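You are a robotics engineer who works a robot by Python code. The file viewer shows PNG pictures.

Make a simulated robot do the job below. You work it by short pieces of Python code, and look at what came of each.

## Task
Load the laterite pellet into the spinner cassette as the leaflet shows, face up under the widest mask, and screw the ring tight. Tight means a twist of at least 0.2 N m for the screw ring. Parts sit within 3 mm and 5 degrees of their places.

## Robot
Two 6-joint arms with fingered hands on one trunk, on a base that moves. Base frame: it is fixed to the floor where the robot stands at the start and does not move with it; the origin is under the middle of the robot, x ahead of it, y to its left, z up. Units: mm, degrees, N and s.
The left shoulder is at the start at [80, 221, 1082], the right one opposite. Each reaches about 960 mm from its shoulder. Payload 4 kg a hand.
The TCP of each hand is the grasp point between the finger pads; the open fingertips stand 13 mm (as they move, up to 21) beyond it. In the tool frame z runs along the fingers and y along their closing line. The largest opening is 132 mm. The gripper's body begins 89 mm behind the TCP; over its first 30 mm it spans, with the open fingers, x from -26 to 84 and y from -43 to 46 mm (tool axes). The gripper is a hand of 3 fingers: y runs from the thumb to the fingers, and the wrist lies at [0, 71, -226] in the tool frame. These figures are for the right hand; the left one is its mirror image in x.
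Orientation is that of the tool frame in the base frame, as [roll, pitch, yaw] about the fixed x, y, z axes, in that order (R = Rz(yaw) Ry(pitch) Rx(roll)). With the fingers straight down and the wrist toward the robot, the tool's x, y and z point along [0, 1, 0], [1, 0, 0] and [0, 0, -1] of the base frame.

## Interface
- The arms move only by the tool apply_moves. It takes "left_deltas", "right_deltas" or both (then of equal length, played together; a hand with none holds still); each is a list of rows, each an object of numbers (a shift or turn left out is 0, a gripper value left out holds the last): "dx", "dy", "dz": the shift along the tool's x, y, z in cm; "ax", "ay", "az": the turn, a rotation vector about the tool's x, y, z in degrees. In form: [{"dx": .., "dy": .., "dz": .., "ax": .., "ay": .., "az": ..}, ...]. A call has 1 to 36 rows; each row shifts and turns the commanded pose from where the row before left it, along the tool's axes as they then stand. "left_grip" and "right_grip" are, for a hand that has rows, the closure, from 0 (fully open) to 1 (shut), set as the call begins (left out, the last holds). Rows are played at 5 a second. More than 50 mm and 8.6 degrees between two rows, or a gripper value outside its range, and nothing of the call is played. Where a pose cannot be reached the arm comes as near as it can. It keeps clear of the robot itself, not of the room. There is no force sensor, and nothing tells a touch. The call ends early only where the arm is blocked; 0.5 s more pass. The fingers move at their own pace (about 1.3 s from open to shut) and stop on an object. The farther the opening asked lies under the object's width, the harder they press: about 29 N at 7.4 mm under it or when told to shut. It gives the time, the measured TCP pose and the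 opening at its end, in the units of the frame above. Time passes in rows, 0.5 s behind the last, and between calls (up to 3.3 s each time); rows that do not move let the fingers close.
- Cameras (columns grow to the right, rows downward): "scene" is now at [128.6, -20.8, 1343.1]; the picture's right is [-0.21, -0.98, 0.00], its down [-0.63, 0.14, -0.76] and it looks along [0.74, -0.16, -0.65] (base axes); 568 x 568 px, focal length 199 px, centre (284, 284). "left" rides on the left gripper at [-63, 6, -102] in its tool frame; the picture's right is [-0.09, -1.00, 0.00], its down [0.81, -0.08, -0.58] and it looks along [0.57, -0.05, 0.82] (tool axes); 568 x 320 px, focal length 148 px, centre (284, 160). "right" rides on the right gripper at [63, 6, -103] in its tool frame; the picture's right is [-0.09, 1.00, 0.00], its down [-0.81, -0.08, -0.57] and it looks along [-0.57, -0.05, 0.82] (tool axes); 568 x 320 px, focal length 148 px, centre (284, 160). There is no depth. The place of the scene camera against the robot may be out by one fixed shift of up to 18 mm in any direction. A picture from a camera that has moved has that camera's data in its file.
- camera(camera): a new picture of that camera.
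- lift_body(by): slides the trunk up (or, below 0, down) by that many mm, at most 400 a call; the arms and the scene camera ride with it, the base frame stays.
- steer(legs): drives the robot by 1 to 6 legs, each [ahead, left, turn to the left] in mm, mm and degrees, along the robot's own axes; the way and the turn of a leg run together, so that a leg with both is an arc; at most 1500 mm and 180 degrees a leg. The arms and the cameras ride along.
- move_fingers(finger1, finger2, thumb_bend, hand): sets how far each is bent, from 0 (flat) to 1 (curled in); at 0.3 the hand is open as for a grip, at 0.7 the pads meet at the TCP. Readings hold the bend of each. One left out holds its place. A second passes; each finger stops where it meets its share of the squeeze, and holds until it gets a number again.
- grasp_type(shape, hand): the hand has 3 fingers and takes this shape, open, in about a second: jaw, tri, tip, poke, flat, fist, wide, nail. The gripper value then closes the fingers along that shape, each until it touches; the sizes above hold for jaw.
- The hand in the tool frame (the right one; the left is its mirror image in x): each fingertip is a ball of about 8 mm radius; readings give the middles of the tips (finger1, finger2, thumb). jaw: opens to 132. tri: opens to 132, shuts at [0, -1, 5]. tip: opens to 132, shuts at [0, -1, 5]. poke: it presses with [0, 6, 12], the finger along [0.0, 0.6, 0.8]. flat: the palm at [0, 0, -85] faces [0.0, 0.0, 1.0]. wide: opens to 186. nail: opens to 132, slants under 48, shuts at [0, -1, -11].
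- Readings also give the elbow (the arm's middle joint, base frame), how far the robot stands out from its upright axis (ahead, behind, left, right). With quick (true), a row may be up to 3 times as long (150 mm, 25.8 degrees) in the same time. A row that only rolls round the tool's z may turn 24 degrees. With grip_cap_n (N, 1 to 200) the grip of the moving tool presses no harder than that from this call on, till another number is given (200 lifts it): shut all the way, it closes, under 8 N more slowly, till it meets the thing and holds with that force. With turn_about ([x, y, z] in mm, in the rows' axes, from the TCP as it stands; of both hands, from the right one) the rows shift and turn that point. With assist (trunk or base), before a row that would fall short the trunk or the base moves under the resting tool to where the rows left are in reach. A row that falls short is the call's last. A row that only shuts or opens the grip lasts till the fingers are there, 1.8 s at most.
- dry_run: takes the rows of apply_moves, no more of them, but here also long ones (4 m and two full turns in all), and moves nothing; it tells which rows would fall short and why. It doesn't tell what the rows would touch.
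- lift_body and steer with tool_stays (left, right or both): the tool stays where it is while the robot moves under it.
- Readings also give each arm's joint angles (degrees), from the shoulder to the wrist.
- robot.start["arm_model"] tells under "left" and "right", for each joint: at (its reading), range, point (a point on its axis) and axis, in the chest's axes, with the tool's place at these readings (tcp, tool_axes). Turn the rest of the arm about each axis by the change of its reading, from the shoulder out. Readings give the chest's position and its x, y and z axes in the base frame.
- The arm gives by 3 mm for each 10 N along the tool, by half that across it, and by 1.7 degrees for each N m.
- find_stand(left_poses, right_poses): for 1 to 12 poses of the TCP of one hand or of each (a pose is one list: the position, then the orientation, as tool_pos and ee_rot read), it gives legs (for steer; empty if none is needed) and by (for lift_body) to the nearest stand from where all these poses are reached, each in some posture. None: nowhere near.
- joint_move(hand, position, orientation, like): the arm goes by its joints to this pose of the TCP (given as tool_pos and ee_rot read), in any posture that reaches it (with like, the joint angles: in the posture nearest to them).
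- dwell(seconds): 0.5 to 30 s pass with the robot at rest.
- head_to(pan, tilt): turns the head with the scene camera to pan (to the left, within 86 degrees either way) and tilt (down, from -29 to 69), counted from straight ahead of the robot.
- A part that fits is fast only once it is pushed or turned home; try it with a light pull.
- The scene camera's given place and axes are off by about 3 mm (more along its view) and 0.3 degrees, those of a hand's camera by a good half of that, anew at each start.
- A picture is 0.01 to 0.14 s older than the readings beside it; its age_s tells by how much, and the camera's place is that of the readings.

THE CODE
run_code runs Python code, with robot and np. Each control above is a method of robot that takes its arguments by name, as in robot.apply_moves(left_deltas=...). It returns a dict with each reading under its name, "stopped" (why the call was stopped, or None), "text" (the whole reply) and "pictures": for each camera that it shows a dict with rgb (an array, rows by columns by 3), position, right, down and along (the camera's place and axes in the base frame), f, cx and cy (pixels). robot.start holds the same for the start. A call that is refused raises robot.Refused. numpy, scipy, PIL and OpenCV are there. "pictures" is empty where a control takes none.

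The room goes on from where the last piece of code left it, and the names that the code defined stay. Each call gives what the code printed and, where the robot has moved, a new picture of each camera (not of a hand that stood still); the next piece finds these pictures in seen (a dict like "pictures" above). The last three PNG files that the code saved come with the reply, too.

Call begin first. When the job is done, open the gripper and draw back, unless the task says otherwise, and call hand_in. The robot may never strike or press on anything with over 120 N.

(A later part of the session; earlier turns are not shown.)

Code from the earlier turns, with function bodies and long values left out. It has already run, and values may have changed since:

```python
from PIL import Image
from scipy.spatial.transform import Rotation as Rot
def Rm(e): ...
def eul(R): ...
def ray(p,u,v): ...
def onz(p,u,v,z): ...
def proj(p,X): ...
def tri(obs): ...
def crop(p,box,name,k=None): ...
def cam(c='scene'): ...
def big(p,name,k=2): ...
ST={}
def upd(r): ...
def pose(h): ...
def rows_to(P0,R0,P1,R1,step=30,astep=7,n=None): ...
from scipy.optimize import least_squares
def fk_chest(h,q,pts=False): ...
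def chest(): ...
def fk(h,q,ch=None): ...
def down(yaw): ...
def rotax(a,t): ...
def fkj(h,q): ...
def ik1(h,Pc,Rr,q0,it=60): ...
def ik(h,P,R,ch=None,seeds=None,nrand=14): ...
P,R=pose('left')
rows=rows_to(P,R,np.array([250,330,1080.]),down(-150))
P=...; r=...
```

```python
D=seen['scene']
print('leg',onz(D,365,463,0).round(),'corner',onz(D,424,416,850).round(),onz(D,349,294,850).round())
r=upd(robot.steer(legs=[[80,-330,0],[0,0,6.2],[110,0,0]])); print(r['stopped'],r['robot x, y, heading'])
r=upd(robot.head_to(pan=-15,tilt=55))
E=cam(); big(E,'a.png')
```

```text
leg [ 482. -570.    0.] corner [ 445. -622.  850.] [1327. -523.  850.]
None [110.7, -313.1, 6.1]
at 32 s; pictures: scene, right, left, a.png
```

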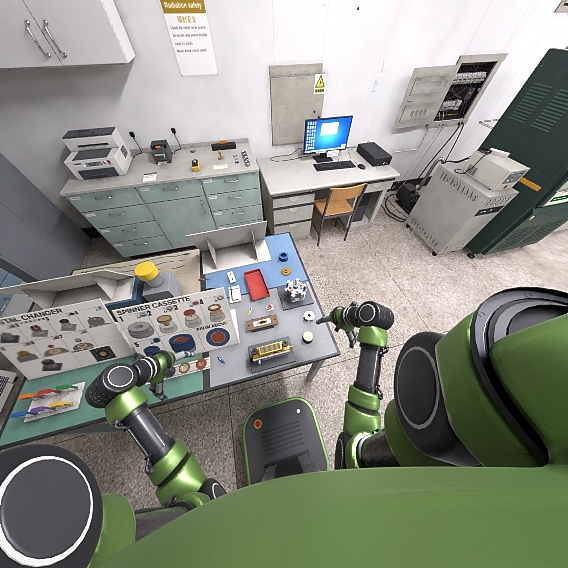

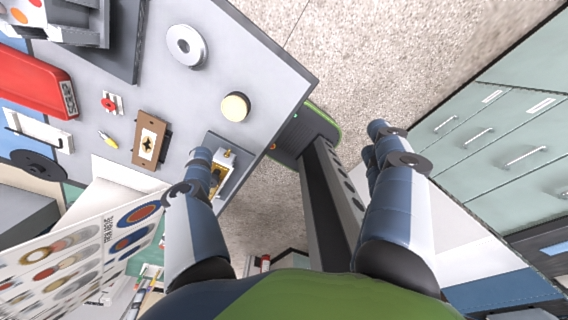

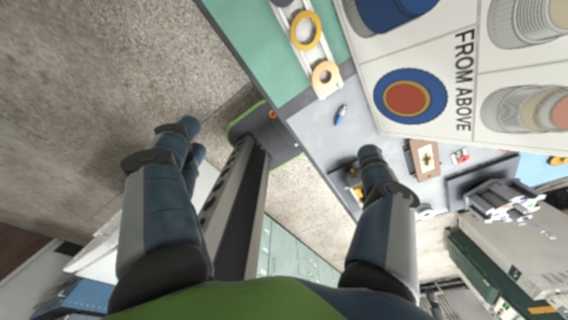

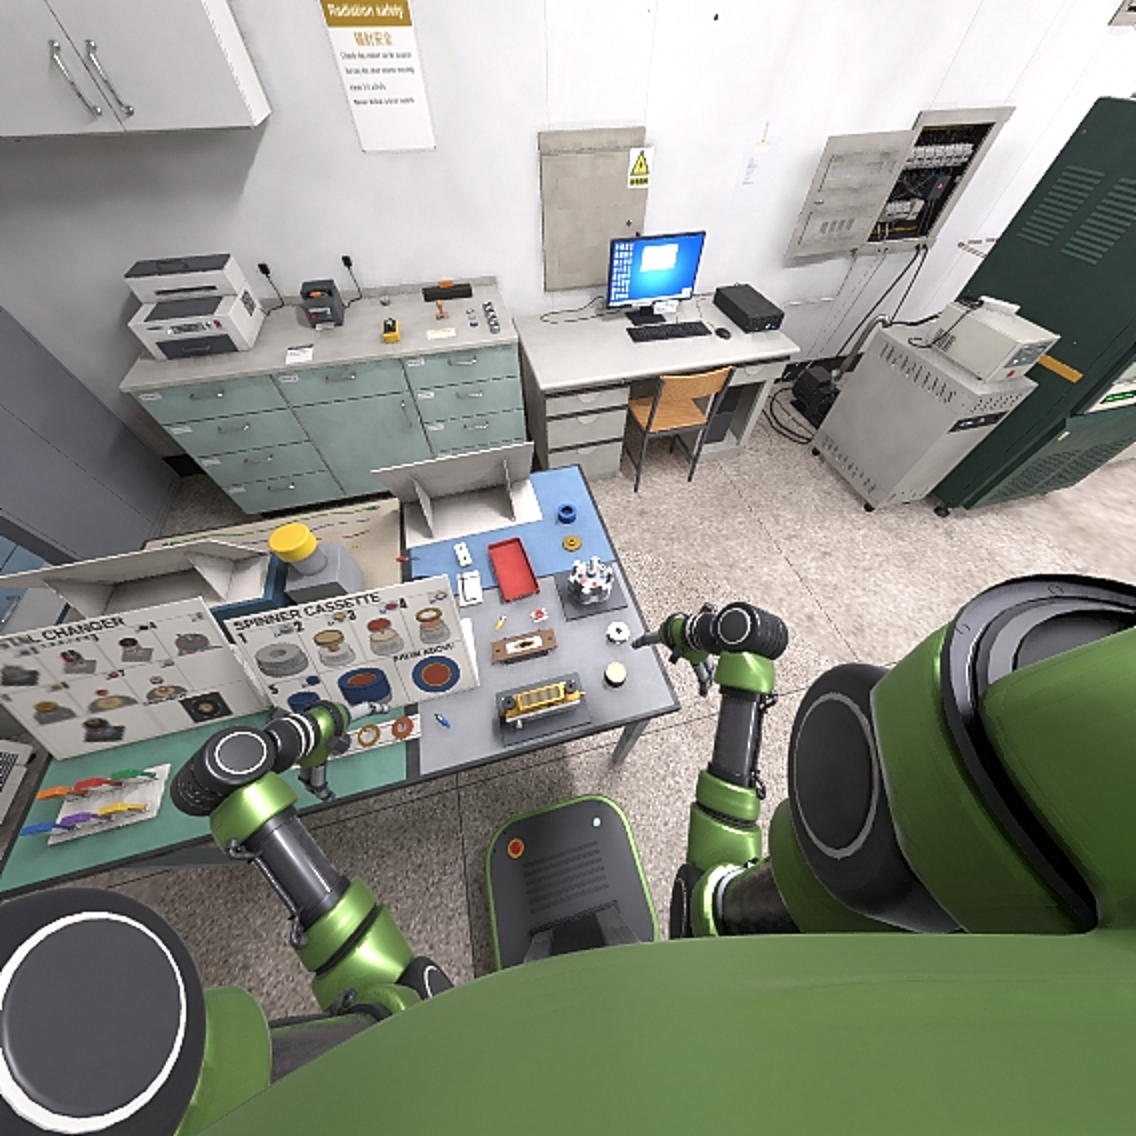

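```python
LOG=[]
def mv(h,rows,grip=None,**kw):
    a={h+'_deltas':rows}
    if grip is not None:a[h+'_grip']=grip
    r=upd(robot.apply_moves(**a,**kw))
    if r['stopped']: print('STOPPED',r['stopped'])
    return r
def goto(h,P=None,R=None,step=30,astep=7,grip=None,n=None,check=True,**kw):
    P0,R0=pose(h)
    P=P0 if P is None else np.array(P,float); R=R0 if R is None else R
    rows=rows_to(P0,R0,P,R,step,astep,n)
    if check:
        t=robot.dry_run(**{h+'_deltas':rows[:36]})['text']
        if 'short' in t: raise Exception(t)
    for i in range(0,len(rows),36):
        r=mv(h,rows[i:i+36],grip,**kw)
        if r['stopped']: raise Exception(r['stopped'])
    return r
def snap(h):
    r=robot.camera(camera=h);p=dict(r['pictures'][h])
    if h+'_tool_pos' in r: upd(r)
    p['P'],p['R']=pose(h);p['h']=h;p['tips']=ST[h+'_fingertips'];LOG.append(p);return p
def show(h): 
    print(h,ST[h+'_tool_pos'],ST[h+'_ee_rot'],'gap',ST[h+'_finger_gap'],ST[h+'_joint angles'],'t',ST['time'])
r=upd(robot.lift_body(by=-60))
r=goto('right',[590,-520,975],down(-45));show('right')
print(r['pictures'].keys())
v1=snap('right');big(v1,'a.png')
print(robot.camera(camera='right').keys())
```

```text
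right [589.7, -519.8, 974.6] [-179.9, 0.0, -44.9] gap 132.1 [14.7, -7.7, 0.0, 115.6, 31.5, -82.5, 129.6] t 35.6
dict_keys([])
dict_keys(['stopped', 'text', 'taken', 'pictures'])
at 36 s; pictures: scene, right, left, a.png
```

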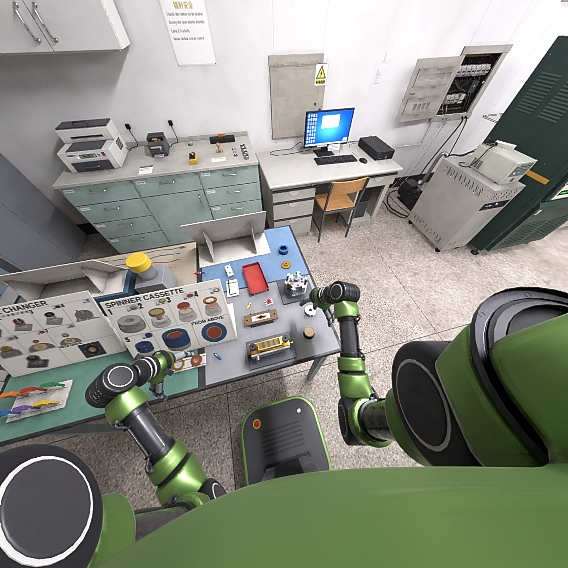

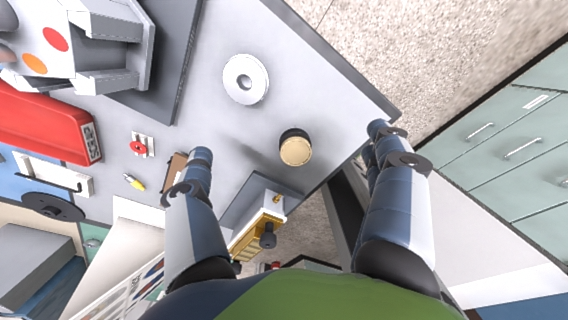

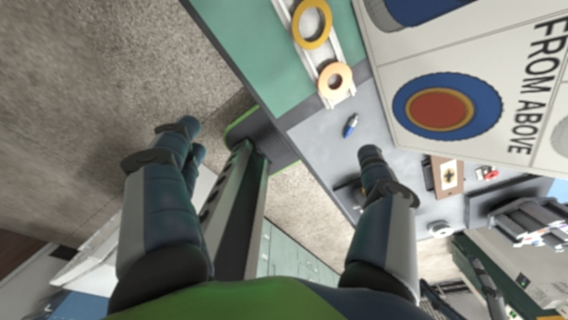

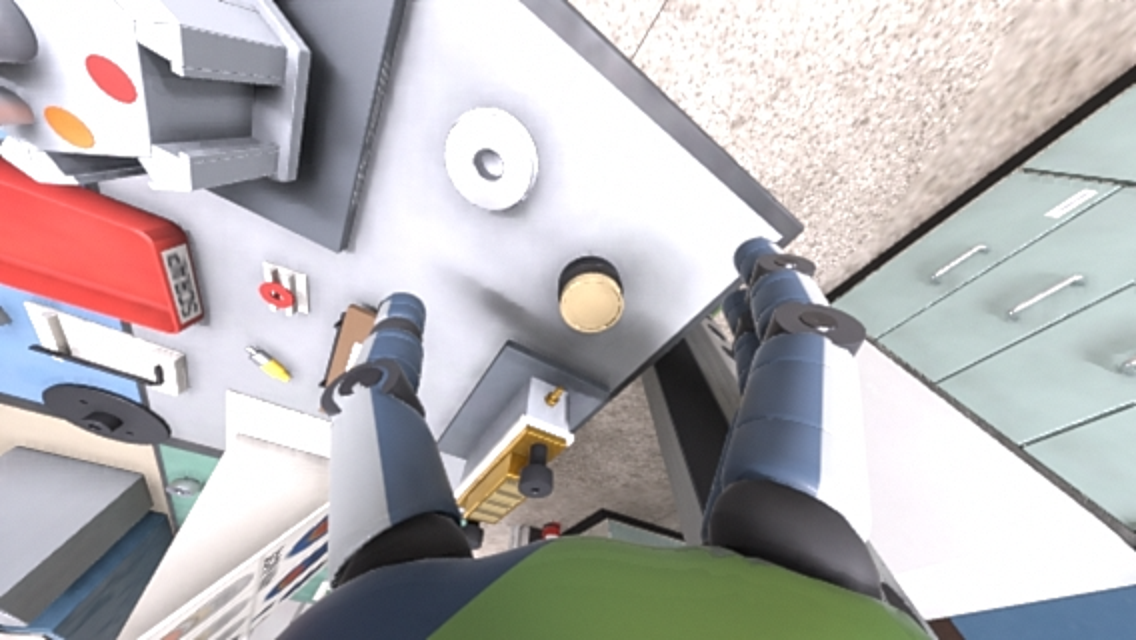

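```python
goto('right',[540,-530,925],down(-45));show('right');v2=snap('right')
goto('right',[625,-530,920],down(-45));show('right');v3=snap('right')
goto('right',[625,-560,920],down(-10));show('right');v4=snap('right')
for v,n in((v2,'a'),(v3,'b'),(v4,'c')):crop(v,(150,0,420,230),n+'.png',4)
```

```text
right [536.6, -530.7, 923.1] [-179.9, -0.1, -44.9] gap 132.1 [18.2, -16.2, 0.0, 114.5, 33.8, -76.3, 121.4] t 36.8
right [629.6, -531.4, 919.9] [179.9, 0.1, -45.4] gap 132.1 [15.1, -2.5, 0.0, 101.2, 32.4, -74.8, 124.7] t 37.9
right [624.7, -560.4, 920.7] [180.0, -0.1, -9.8] gap 132.1 [21.1, 3.8, 0.0, 94.4, 40.5, -99.3, 91.3] t 39.6
at 40 s; pictures: scene, right, a.png, b.png, c.png
```

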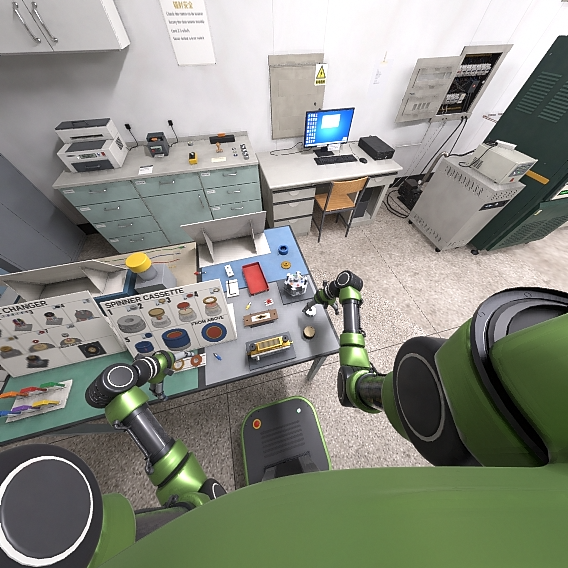

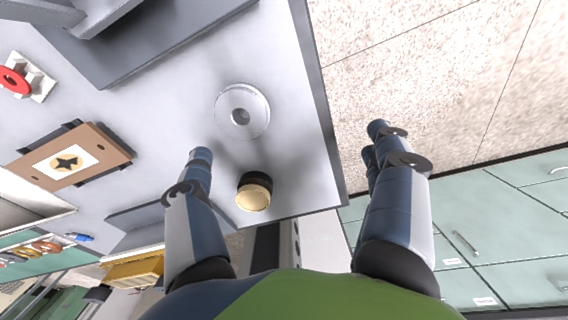

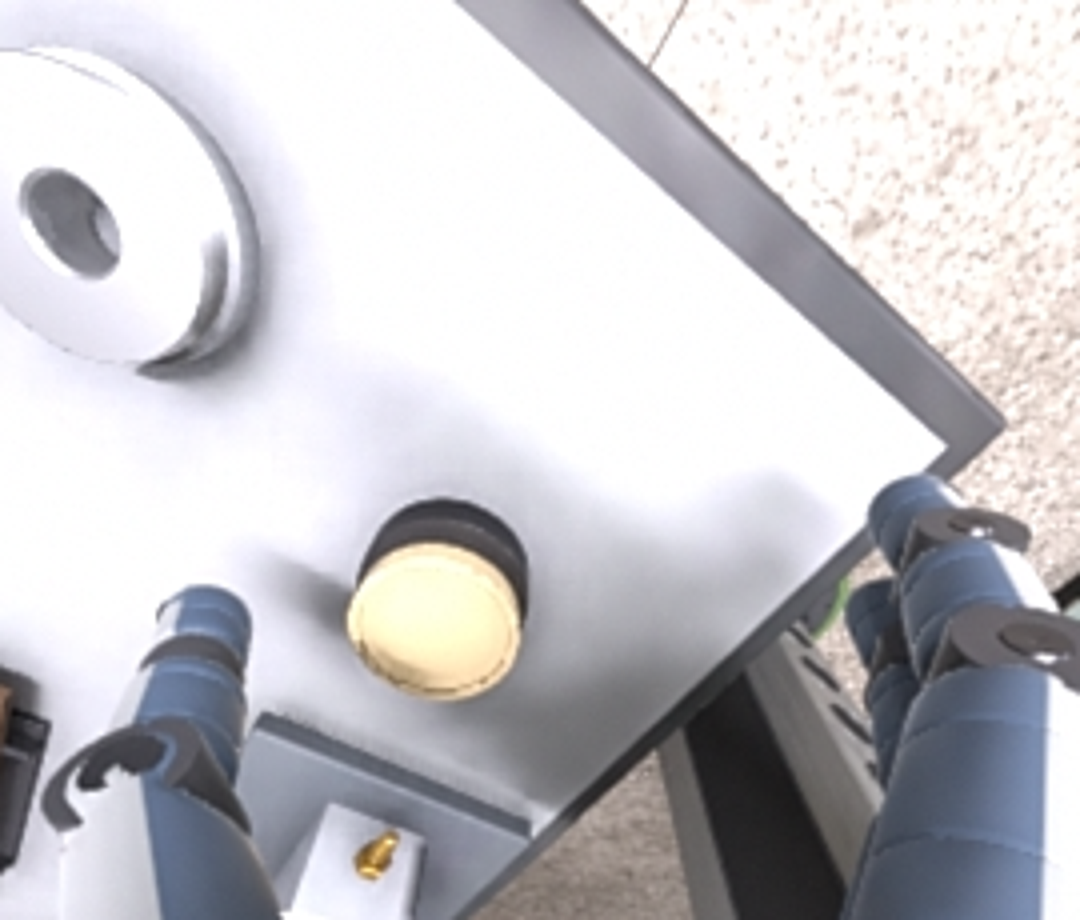

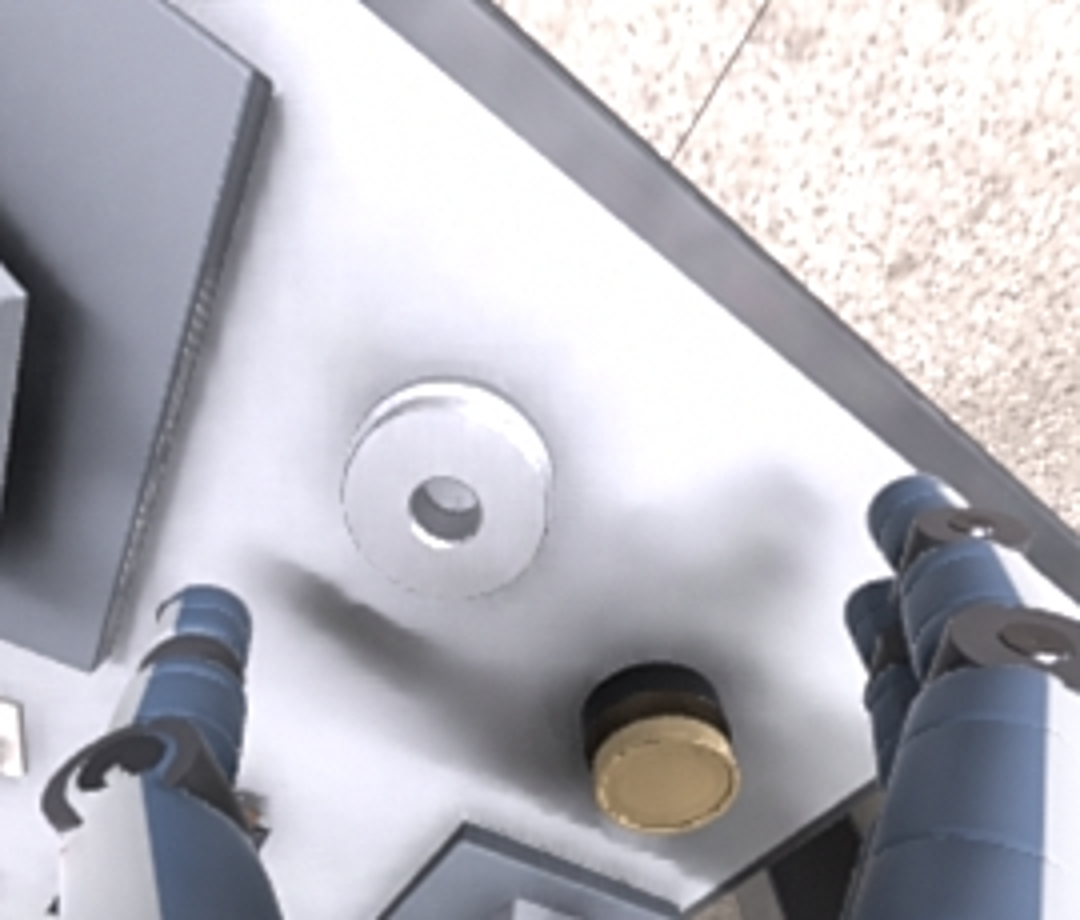

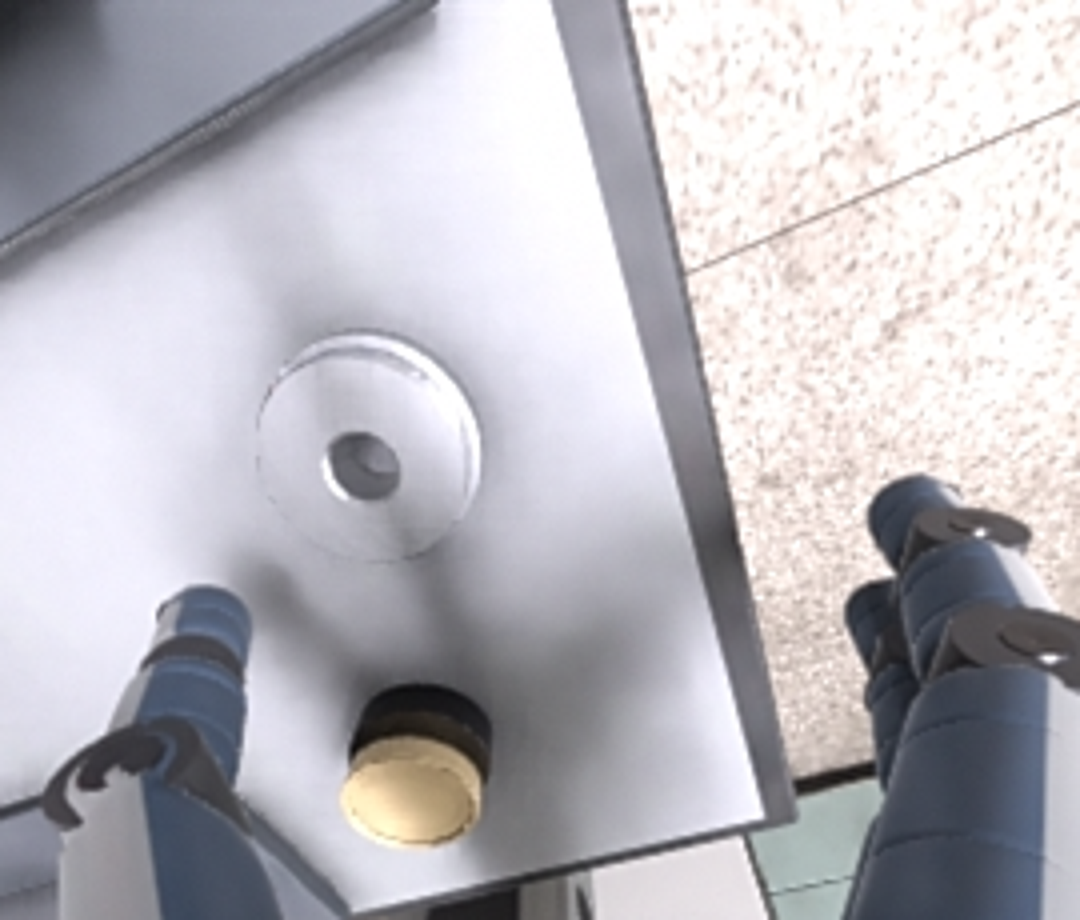

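```python
def settle(t=0.8): return upd(robot.dwell(seconds=t))
def look(h,P=None,R=None,**kw):
    if P is not None or R is not None: goto(h,P,R,**kw)
    settle();show(h);return snap(h)
def tilt(yaw,ax=0,ay=0): return down(yaw)@Rot.from_rotvec([ax,ay,0],degrees=True).as_matrix()
CAL=[]
CAL.append(look('right'))
CAL.append(look('right',[600,-590,915],tilt(-20,0,-25)))
CAL.append(look('right',[590,-620,900],tilt(-50,0,-35)))
CAL.append(look('right',[580,-570,925],tilt(-65,0,0)))
for v,n in((CAL[1],'a'),(CAL[2],'b'),(CAL[3],'c')):crop(v,(130,20,400,250),n+'.png',4)
```

```text
right [624.6, -560.5, 920.7] [180.0, -0.1, -9.9] gap 132.1 [21.1, 3.8, 0.0, 94.4, 40.5, -99.3, 91.4] t 40.4
right [598.0, -586.9, 915.4] [-179.9, 25.2, -19.9] gap 132.1 [26.3, 14.7, 0.0, 76.0, 43.0, -109.6, 107.1] t 42.6
right [591.3, -622.1, 900.2] [179.9, 35.2, -50.1] gap 132.1 [37.4, 14.7, 0.0, 69.8, 49.4, -98.4, 123.5] t 45.0
right [579.0, -568.9, 925.4] [179.8, -0.2, -64.8] gap 132.1 [20.1, -11.5, 0.0, 110.8, 25.6, -68.2, 138.0] t 47.5
at 48 s; pictures: scene, right, a.png, b.png, c.png
```

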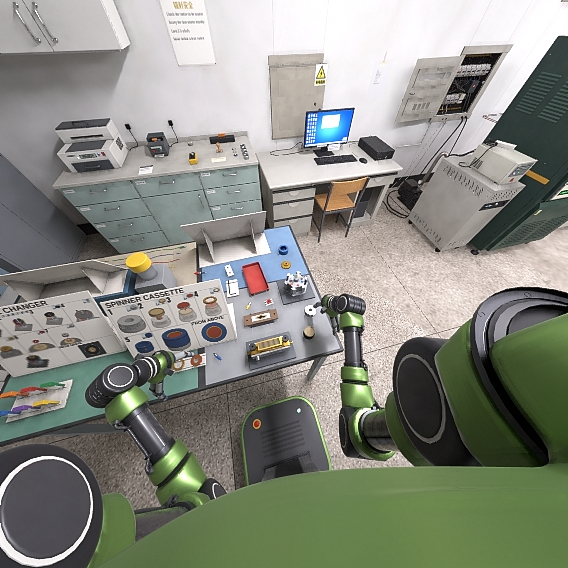

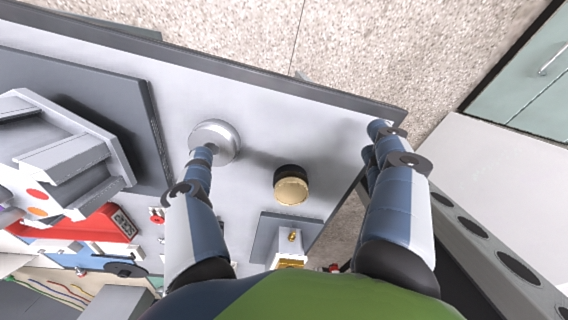

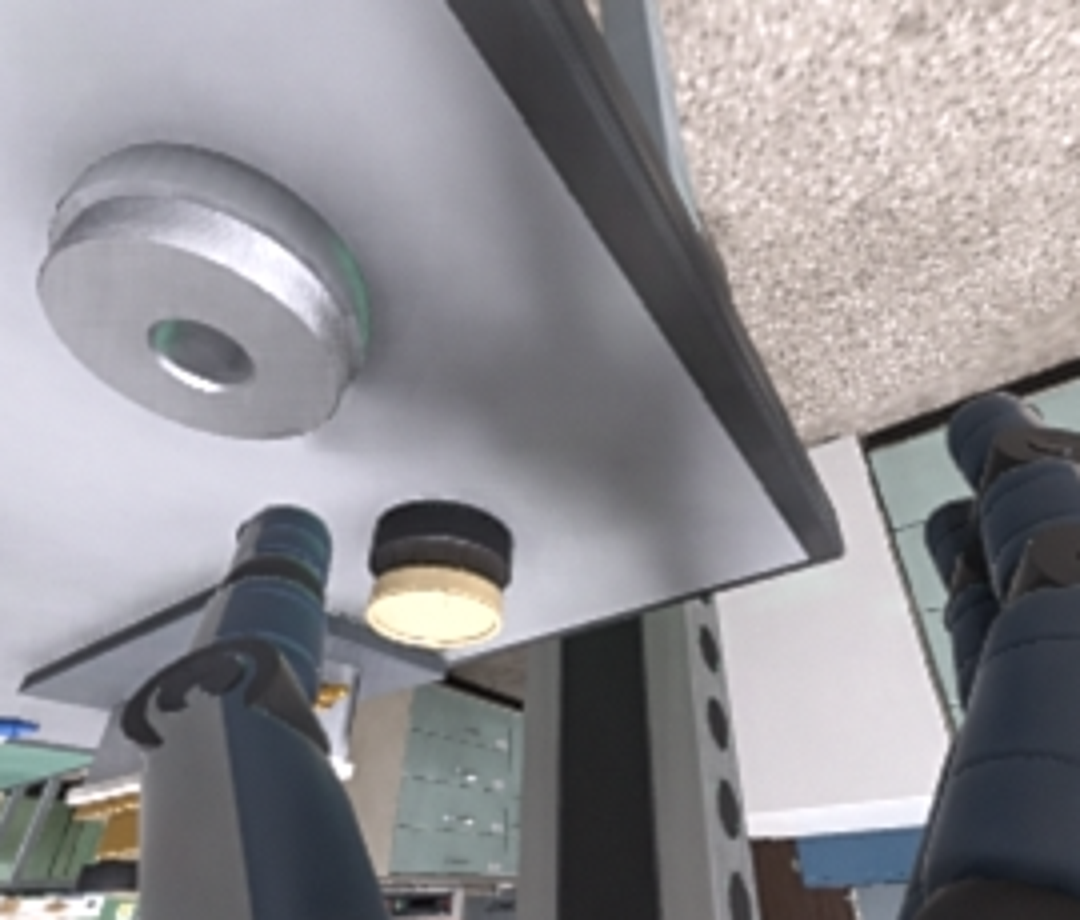

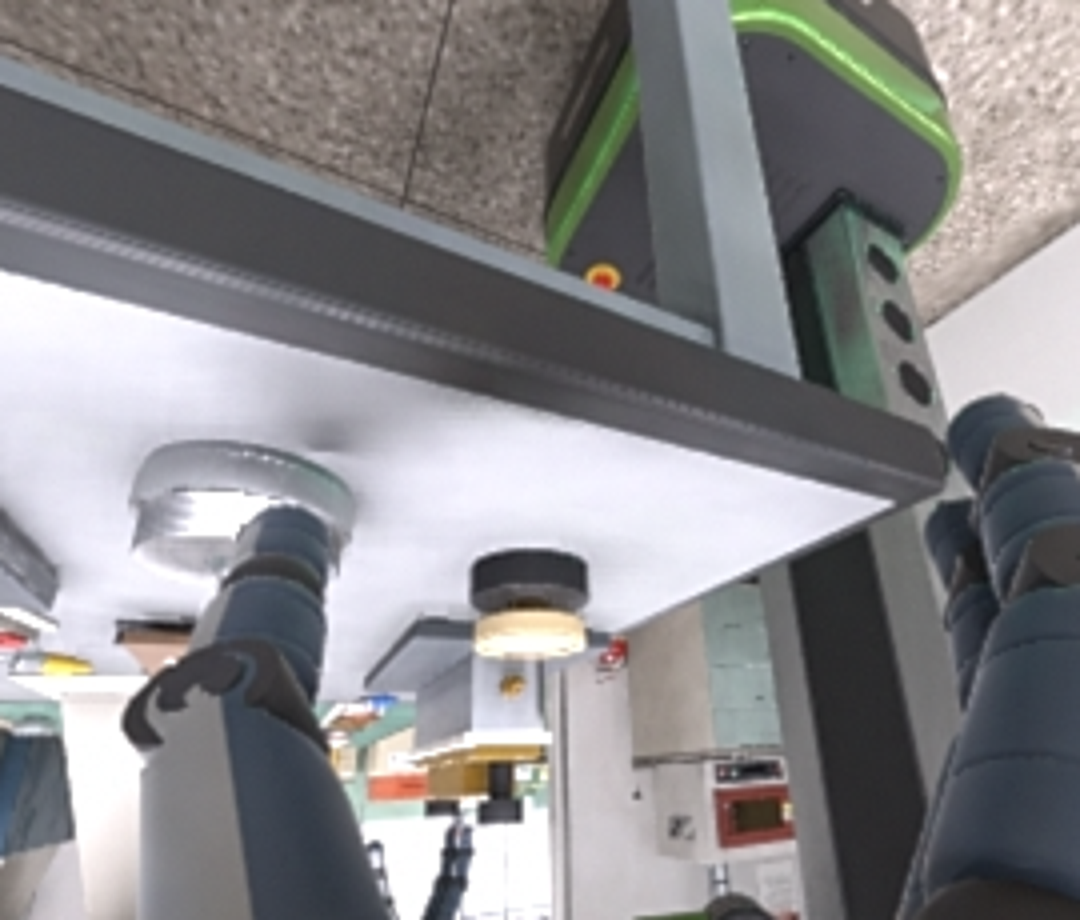

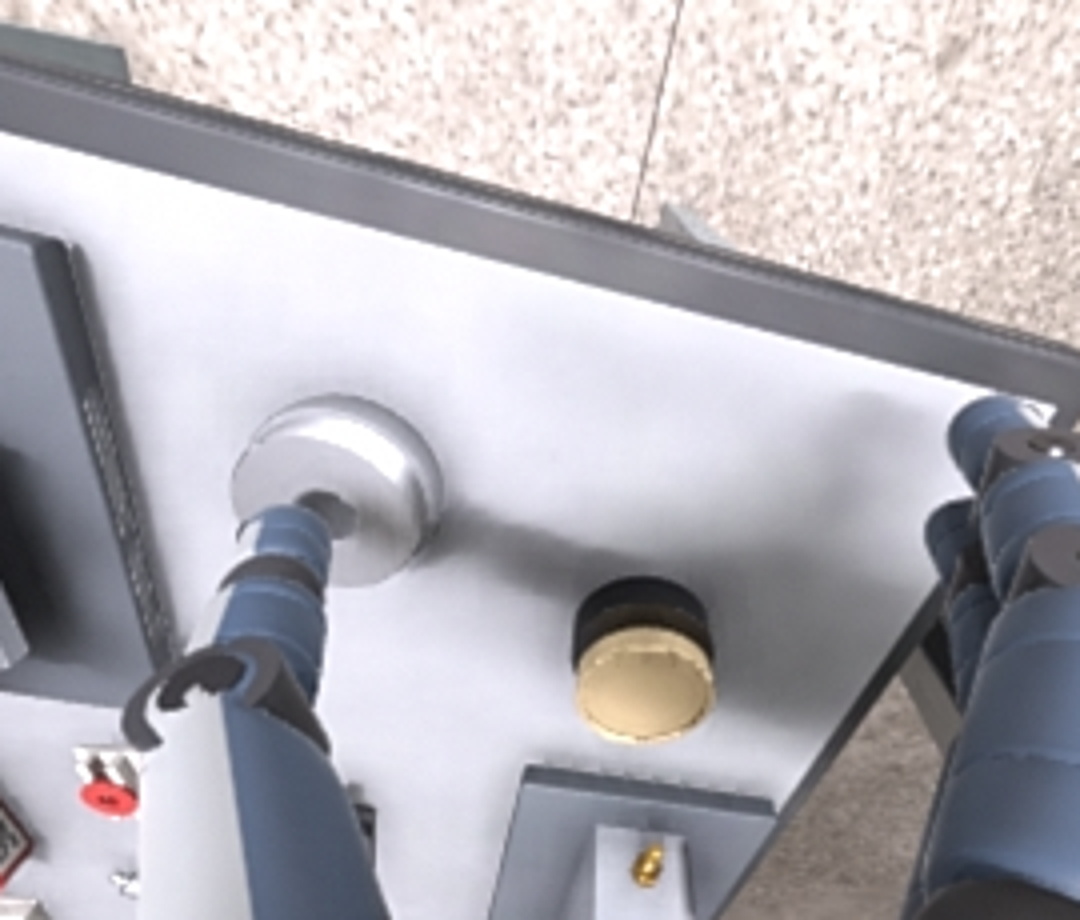

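```python
CAL.append(look('right',[580,-520,925],tilt(-80,0,10)))
CAL.append(look('right',[560,-510,930],tilt(-45,0,15)))
CAL.append(look('right',[575,-515,930],tilt(0,0,10)))
CAL.append(look('right',[600,-520,935],tilt(-30,15,0)))
CAL.append(look('right',[600,-520,935],tilt(-35,-15,0)))
CAL.append(look('right',[600,-510,915],tilt(-35,0,0)))
W=np.vstack([np.hstack([c['rgb'] for c in CAL[i:i+2]]) for i in (4,6,8)]);Image.fromarray(W).save('a.png')
print(tri([(CAL[3],130+645/4,20+690/4),(CAL[1],130+434/4,20+618/4),(CAL[0],150+410/4,800/4),(CAL[2],130+529/4,20+645/4)]))
print(tri([(CAL[3],130+322/4,20+517/4),(CAL[1],130+201/4,20+355/4),(CAL[0],150+360/4,467/4)]))
```

```text
right [579.3, -523.5, 924.7] [-179.6, -9.5, -79.4] gap 132.1 [1.1, -14.7, 0.0, 112.9, -4.5, -57.1, 172.1] t 49.6
right [560.9, -504.9, 929.2] [179.9, -15.3, -45.7] gap 132.1 [3.5, -20.0, 0.0, 117.1, 18.6, -58.8, 128.9] t 52.0
right [574.7, -518.0, 930.4] [-179.9, -9.9, 0.0] gap 132.1 [17.5, -8.7, 0.0, 108.5, 41.5, -97.1, 81.6] t 54.6
right [601.1, -519.3, 934.1] [-165.4, -0.3, -30.2] gap 132.1 [24.1, -7.1, 0.0, 104.0, 53.2, -83.8, 102.6] t 56.9
right [601.4, -518.5, 934.9] [165.0, 0.3, -35.2] gap 132.1 [6.8, -0.4, 0.0, 103.4, 20.5, -88.3, 126.8] t 59.5
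right [599.3, -511.4, 915.0] [179.9, -0.1, -34.9] gap 132.1 [13.7, -5.9, 0.0, 103.9, 35.4, -79.2, 116.6] t 61.3
(array([ 543.94700246, -494.88606319,  893.94636589]), [array([-0.8,  0.4]), array([ 0.2, -0.4]), array([0.4, 1. ]), array([-0.1, -0.4])])
(array([ 649.61187732, -522.12518114,  884.94598885]), [array([-0.3, -1. ]), array([-0.6, -0.6]), array([-0.4,  1.6])])
at 61 s; pictures: scene, right, a.png
```

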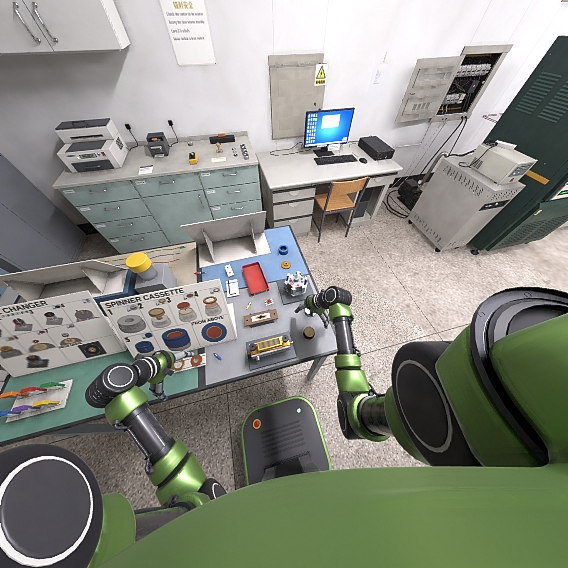

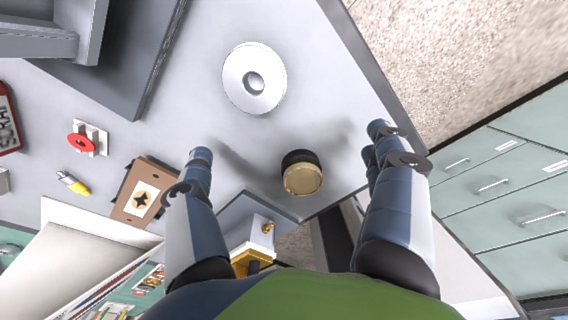

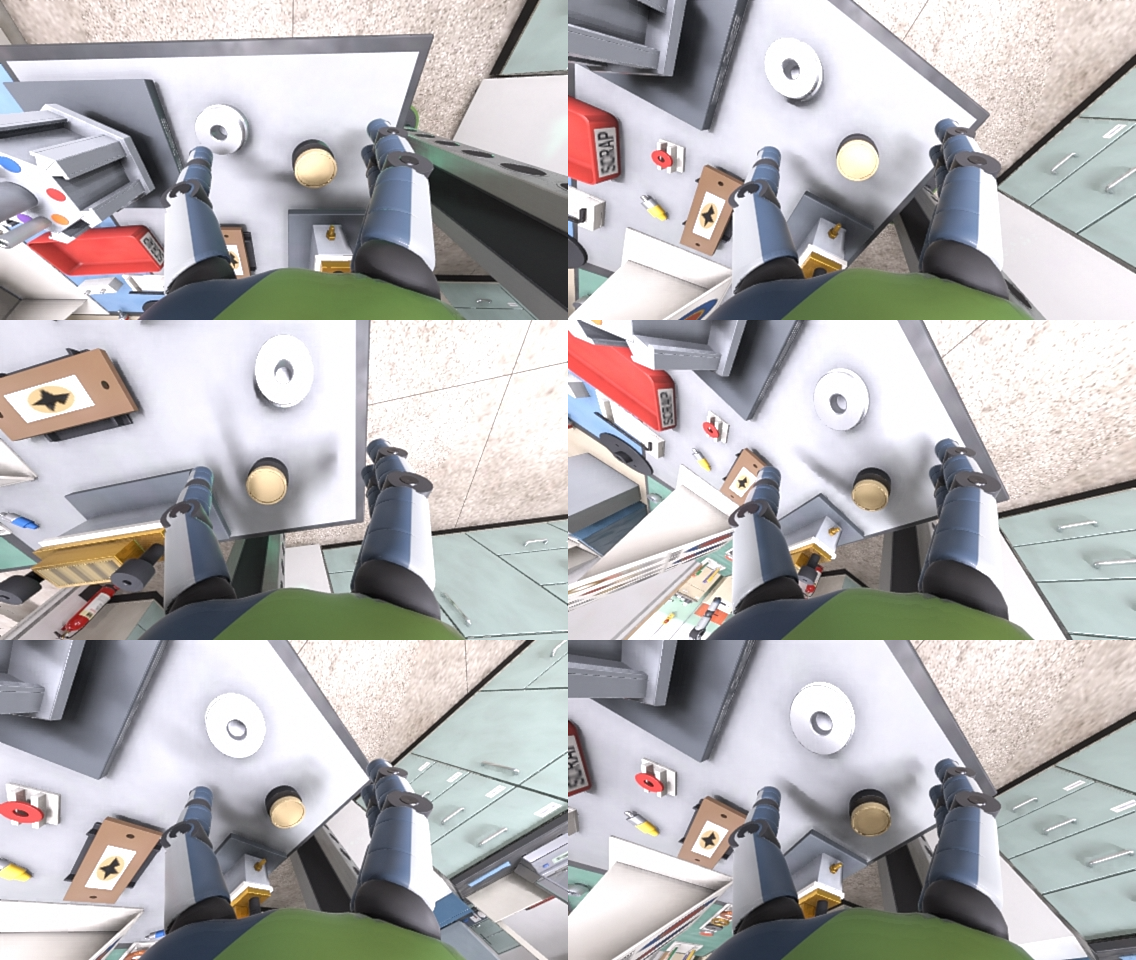

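```python
from scipy.ndimage import map_coordinates,gaussian_filter
from PIL import ImageDraw
CC={'right':np.zeros(6),'left':np.zeros(6)}
def cor(p,c=None):
    c=CC[p['h']] if c is None else c
    Rt=p['R'];dR=Rt@Rot.from_rotvec(c[3:6],degrees=True).as_matrix()@Rt.T
    q=dict(p);q['position']=np.array(p['position'])+Rt@c[:3]
    for k in('right','down','along'):q[k]=dR@np.array(p[k])
    return q
def projn(p,X):
    d=np.asarray(X,float)-p['position'];a=d@p['along']
    return np.stack([p['cx']+p['f']*(d@p['right'])/a,p['cy']+p['f']*(d@p['down'])/a],-1)
def circ(c,th): return np.stack([c[0]+c[3]*np.cos(th),c[1]+c[3]*np.sin(th),c[2]+0*th],-1)
def arc(p,c,side,half=75,n=30):
    a=np.arctan2(p['position'][1]-c[1],p['position'][0]-c[0])
    if side=='all': return np.linspace(0,2*np.pi,2*n,endpoint=False)
    if side=='far':a+=np.pi
    return a+np.radians(np.linspace(-half,half,n))
def chan(p,w): return p['rgb'].astype(float)@np.array(w,float)
# pixel centres are at +0.5
def edges(p,c,th,w,sign=-1,rng=2.5,thr=4):
    I=chan(p,w);U=projn(p,circ(c,th));T=projn(p,circ(c,th+.01))-U;N=np.stack([T[:,1],-T[:,0]],1);N/=np.linalg.norm(N,axis=1)[:,None]
    O=projn(p,circ([c[0],c[1],c[2],c[3]+.1],th))-U;N*=np.sign((N*O).sum(1))[:,None]
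    s=np.arange(-rng-1,rng+1.01,.1);out=[]
    for u,nn,t in zip(U,N,th):
        pts=u+s[:,None]*nn;v=map_coordinates(I,[pts[:,1]-.5,pts[:,0]-.5],order=3,prefilter=False,mode='nearest')
        g=np.gradient(v,.1);g=np.abs(g) if sign==0 else g*sign;g[:10]=-1e9;g[-10:]=-1e9;i=g.argmax()
        if g[i]>thr and 10<i<len(s)-11: out.append((t,*pts[i],*nn))
    return np.array(out).reshape(-1,5)
def res_c(p,c,E):
    return ((projn(p,circ(c,E[:,0]))-E[:,1:3])*E[:,3:5]).sum(1)
def overlay(p,cs,ctr,hw,k=8,pts=None):
    u=projn(p,np.array(ctr,float)[None])[0];x0,y0=int(u[0]-hw),int(u[1]-hw)
    im=Image.fromarray(p['rgb']).crop((x0,y0,x0+2*hw,y0+2*hw)).resize((2*hw*k,2*hw*k),Image.BICUBIC);d=ImageDraw.Draw(im)
    cols=['red','lime','cyan','magenta','yellow','orange','blue']
    for i,c in enumerate(cs):
        U=(projn(p,circ(c,np.linspace(0,2*np.pi,60,endpoint=False)))-[x0,y0])*k
        for a,b in U:d.ellipse((a-1,b-1,a+1,b+1),fill=cols[i%7])
    if pts is not None:
        for a,b in (pts-[x0,y0])*k:d.ellipse((a-1.5,b-1.5,a+1.5,b+1.5),fill='blue')
    return im
def sheet(ims,name,nc=3):
    w,h=ims[0].size;nr=(len(ims)+nc-1)//nc;S=Image.new('RGB',(w*nc,h*nr))
    for i,m in enumerate(ims):S.paste(m,((i%nc)*w,(i//nc)*h))
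    S.save(name)
cp=[544,-495,894,20];ch_=[649.6,-522,885,8.5]
sheet([overlay(cor(p),[cp,[544,-495,886,20],[544,-495,862,22]],[544,-495,885],32,5) for p in CAL],'a.png',4)
sheet([overlay(cor(p),[ch_,[649.6,-522,885,26],[649.6,-522,862,28]],[649.6,-522,880],48,3) for p in CAL],'b.png',4)
```

```text
at 61 s; pictures: a.png, b.png
```

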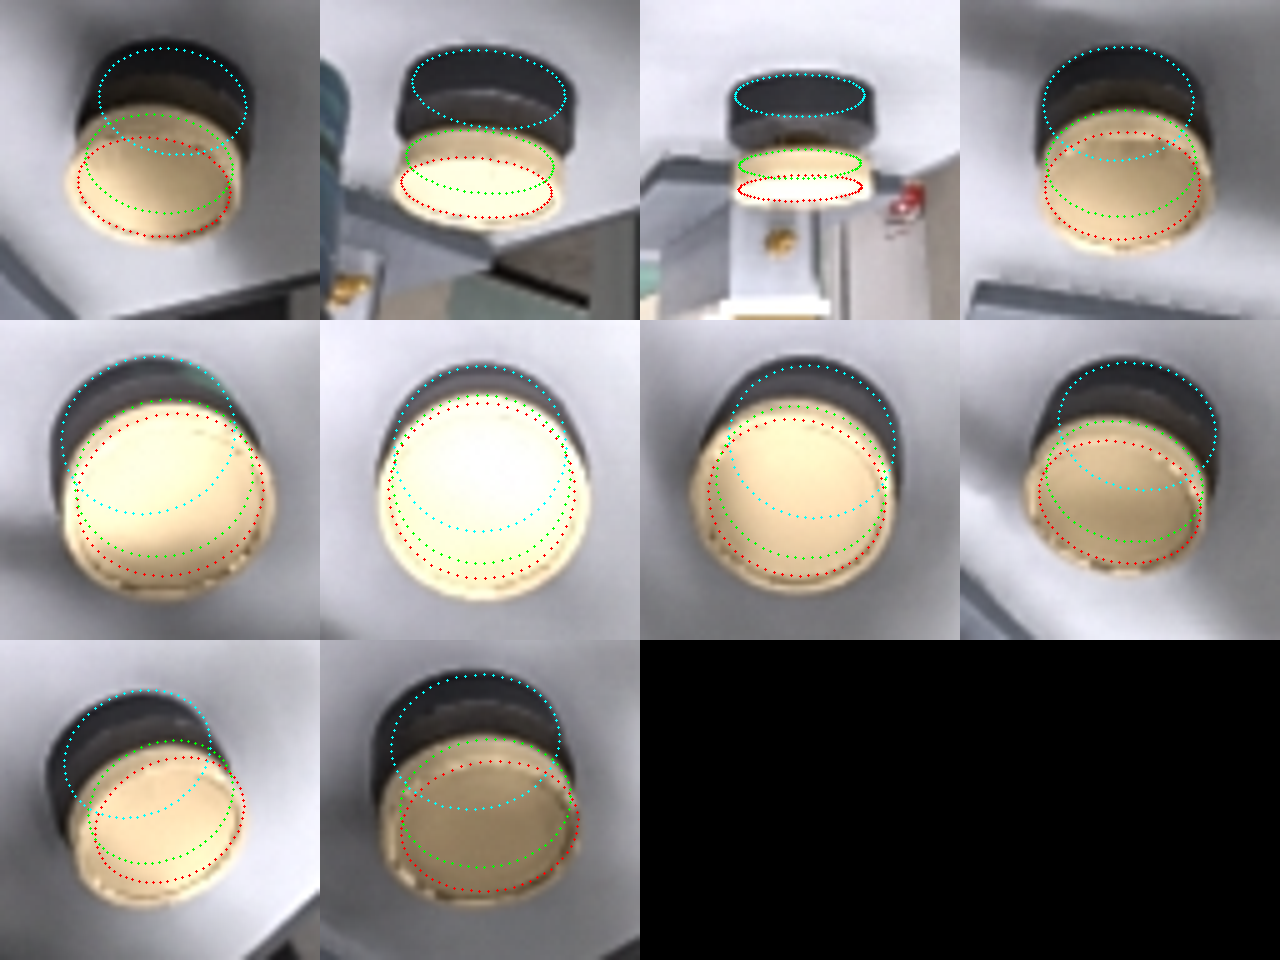

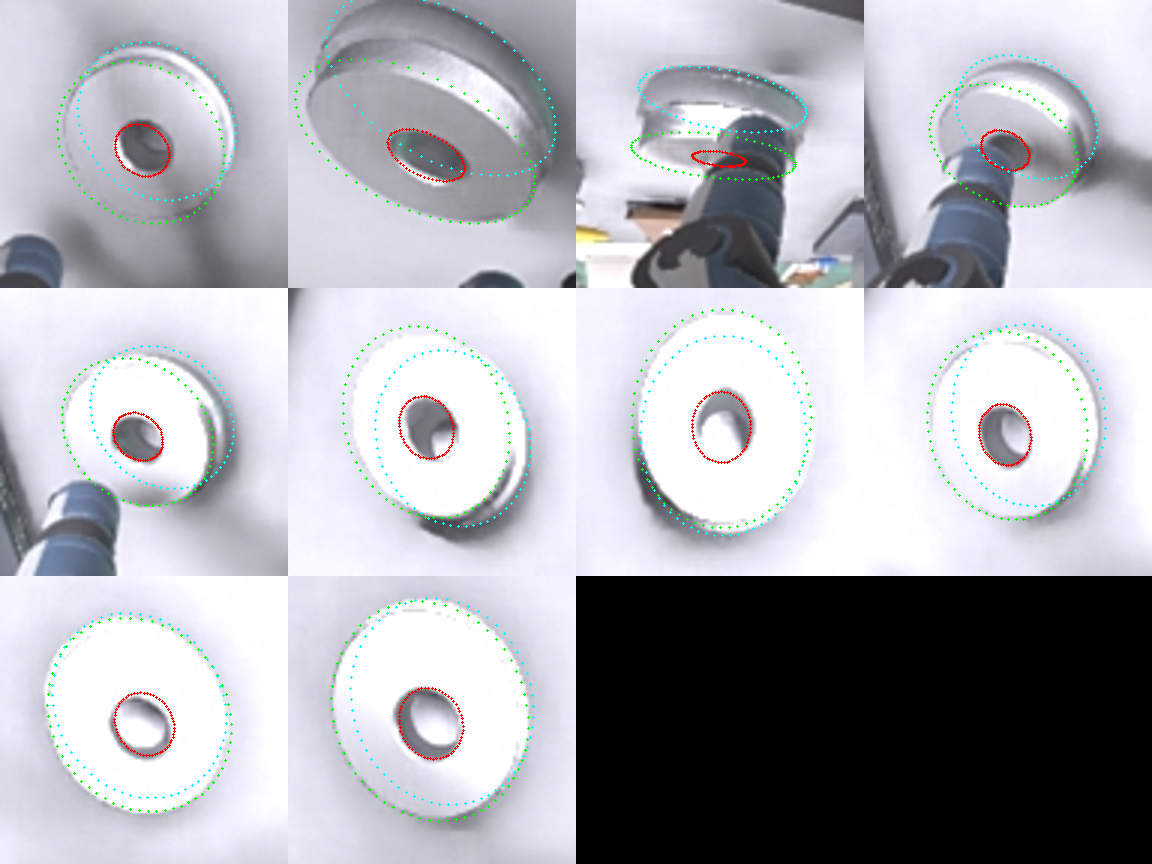

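```python
G=[.33,.33,.33];RB=[1,0,-1]
def circs(x): return dict(pt=[x[0],x[1],x[2],x[4]],pb=[x[0],x[1],x[3],x[4]],sb=[x[5],x[6],x[7],x[8]],ho=[x[9],x[10],x[11],x[12]],bt=[x[9],x[10],x[11],x[13]])
spec=dict(pt=('far',80,RB,-1,range(10)),pb=('near',65,G,-1,range(10)),sb=('near',70,G,1,range(10)),ho=('all',0,G,1,[0,1,4,5,6,7,8,9]),bt=('far',90,G,0,[0,1,9]))
x=np.r_[544,-495,894.5,886,23,544,-495,862,25,649.6,-522,885,8.3,25,np.zeros(6)]
for it,rg_ in enumerate((3,2,1.5,1.2)):
    cs=circs(x);OB=[]
    for k,(side,hf,w,sg,vs) in spec.items():
        for i in vs:
            p=cor(CAL[i],x[14:]);E=edges(p,cs[k],arc(p,cs[k],side,hf,20),w,sg,rg_,4 if k=='bt' else 8)
            if len(E):OB.append((k,i,E))
    def f(x):
        cs=circs(x);ps=[cor(p,x[14:]) for p in CAL]
        return np.concatenate([res_c(ps[i],cs[k],E) for k,i,E in OB]+[x[14:17]/2,x[17:]/.2])
    o=least_squares(f,x,loss='soft_l1',f_scale=.3);x=o.x
    print(x.round(2),np.median(np.abs(o.fun)).round(2))
cs=circs(x)
for k,i,E in OB: rr=res_c(cor(CAL[i],x[14:]),cs[k],E);print(k,i,len(E),rr.mean().round(2),rr.std().round(2),end=' | ')
print(np.sqrt(np.diag(np.linalg.inv(o.jac.T@o.jac))).round(2)*.4)
sheet([overlay(cor(p,x[14:]),[cs['pt'],cs['pb'],cs['sb']],[544,-495,885],32,5) for p in CAL],'a.png',4)
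sheet([overlay(cor(p,x[14:]),[cs['ho'],cs['bt'],[x[9],x[10],x[7],27]],[649.6,-522,880],48,3) for p in CAL],'b.png',4)
```

```text
[ 5.4415e+02 -4.9212e+02  8.9548e+02  8.8544e+02  2.3090e+01  5.4380e+02
 -4.9181e+02  8.6038e+02  2.5940e+01  6.5332e+02 -5.2205e+02  8.8507e+02
  8.6300e+00  2.5460e+01  3.6500e+00 -8.5000e-01 -3.3400e+00  1.0000e-01
 -2.0000e-02  2.0000e-02] 0.28
[ 5.4412e+02 -4.9203e+02  8.9550e+02  8.8535e+02  2.3160e+01  5.4382e+02
 -4.9178e+02  8.6029e+02  2.5990e+01  6.5333e+02 -5.2212e+02  8.8505e+02
  8.7200e+00  2.5530e+01  3.5500e+00 -9.2000e-01 -3.5100e+00  3.0000e-02
  3.0000e-02  6.0000e-02] 0.28
[ 5.4411e+02 -4.9203e+02  8.9576e+02  8.8550e+02  2.3110e+01  5.4378e+02
 -4.9176e+02  8.6042e+02  2.5960e+01  6.5329e+02 -5.2209e+02  8.8527e+02
  8.6900e+00  2.5520e+01  3.4800e+00 -1.0600e+00 -3.6700e+00 -0.0000e+00
  4.0000e-02  3.0000e-02] 0.26
[ 5.4411e+02 -4.9203e+02  8.9610e+02  8.8565e+02  2.3050e+01  5.4377e+02
 -4.9179e+02  8.6063e+02  2.5950e+01  6.5328e+02 -5.2211e+02  8.8546e+02
  8.6100e+00  2.5570e+01  3.4800e+00 -1.0900e+00 -3.8900e+00  0.0000e+00
  3.0000e-02  2.0000e-02] 0.24
pt 0 18 0.12 0.22 | pt 1 20 -0.11 0.26 | pt 2 19 -0.24 0.45 | pt 3 18 0.06 0.35 | pt 4 20 -0.02 0.21 | pt 5 19 0.13 0.46 | pt 6 20 -0.39 0.08 | pt 7 20 0.34 0.16 | pt 8 13 0.4 0.67 | pt 9 20 0.0 0.25 | pb 0 20 -0.14 0.14 | pb 1 20 0.04 0.09 | pb 2 20 -0.01 0.22 | pb 3 20 0.21 0.3 | pb 4 20 -0.08 0.11 | pb 5 15 -0.27 0.52 | pb 6 20 0.05 0.17 | pb 7 20 0.06 0.16 | pb 8 14 0.19 0.66 | pb 9 20 -0.16 0.26 | sb 0 20 -0.05 0.09 | sb 1 20 0.01 0.12 | sb 2 20 -0.09 0.17 | sb 3 20 0.34 0.22 | sb 4 20 -0.05 0.19 | sb 5 20 -0.44 0.52 | sb 6 20 -0.03 0.1 | sb 7 20 0.17 0.14 | sb 8 15 0.16 0.63 | sb 9 20 -0.08 0.22 | ho 0 40 -0.0 0.28 | ho 1 38 0.2 0.48 | ho 4 40 -0.04 0.43 |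 ho 5 17 -0.36 0.65 | ho 6 27 -0.06 0.34 | ho 7 32 0.35 0.6 | ho 8 14 -0.25 0.8 | ho 9 35 -0.18 0.45 | bt 0 17 0.14 0.65 | bt 1 20 -0.2 0.2 | bt 9 20 0.08 0.35 | [0.12  0.128 0.284 0.216 0.096 0.18  0.176 0.236 0.164 0.128 0.112 0.216
 0.04  0.096 0.24  0.224 0.276 0.064 0.08  0.056]
at 61 s; pictures: a.png, b.png
```

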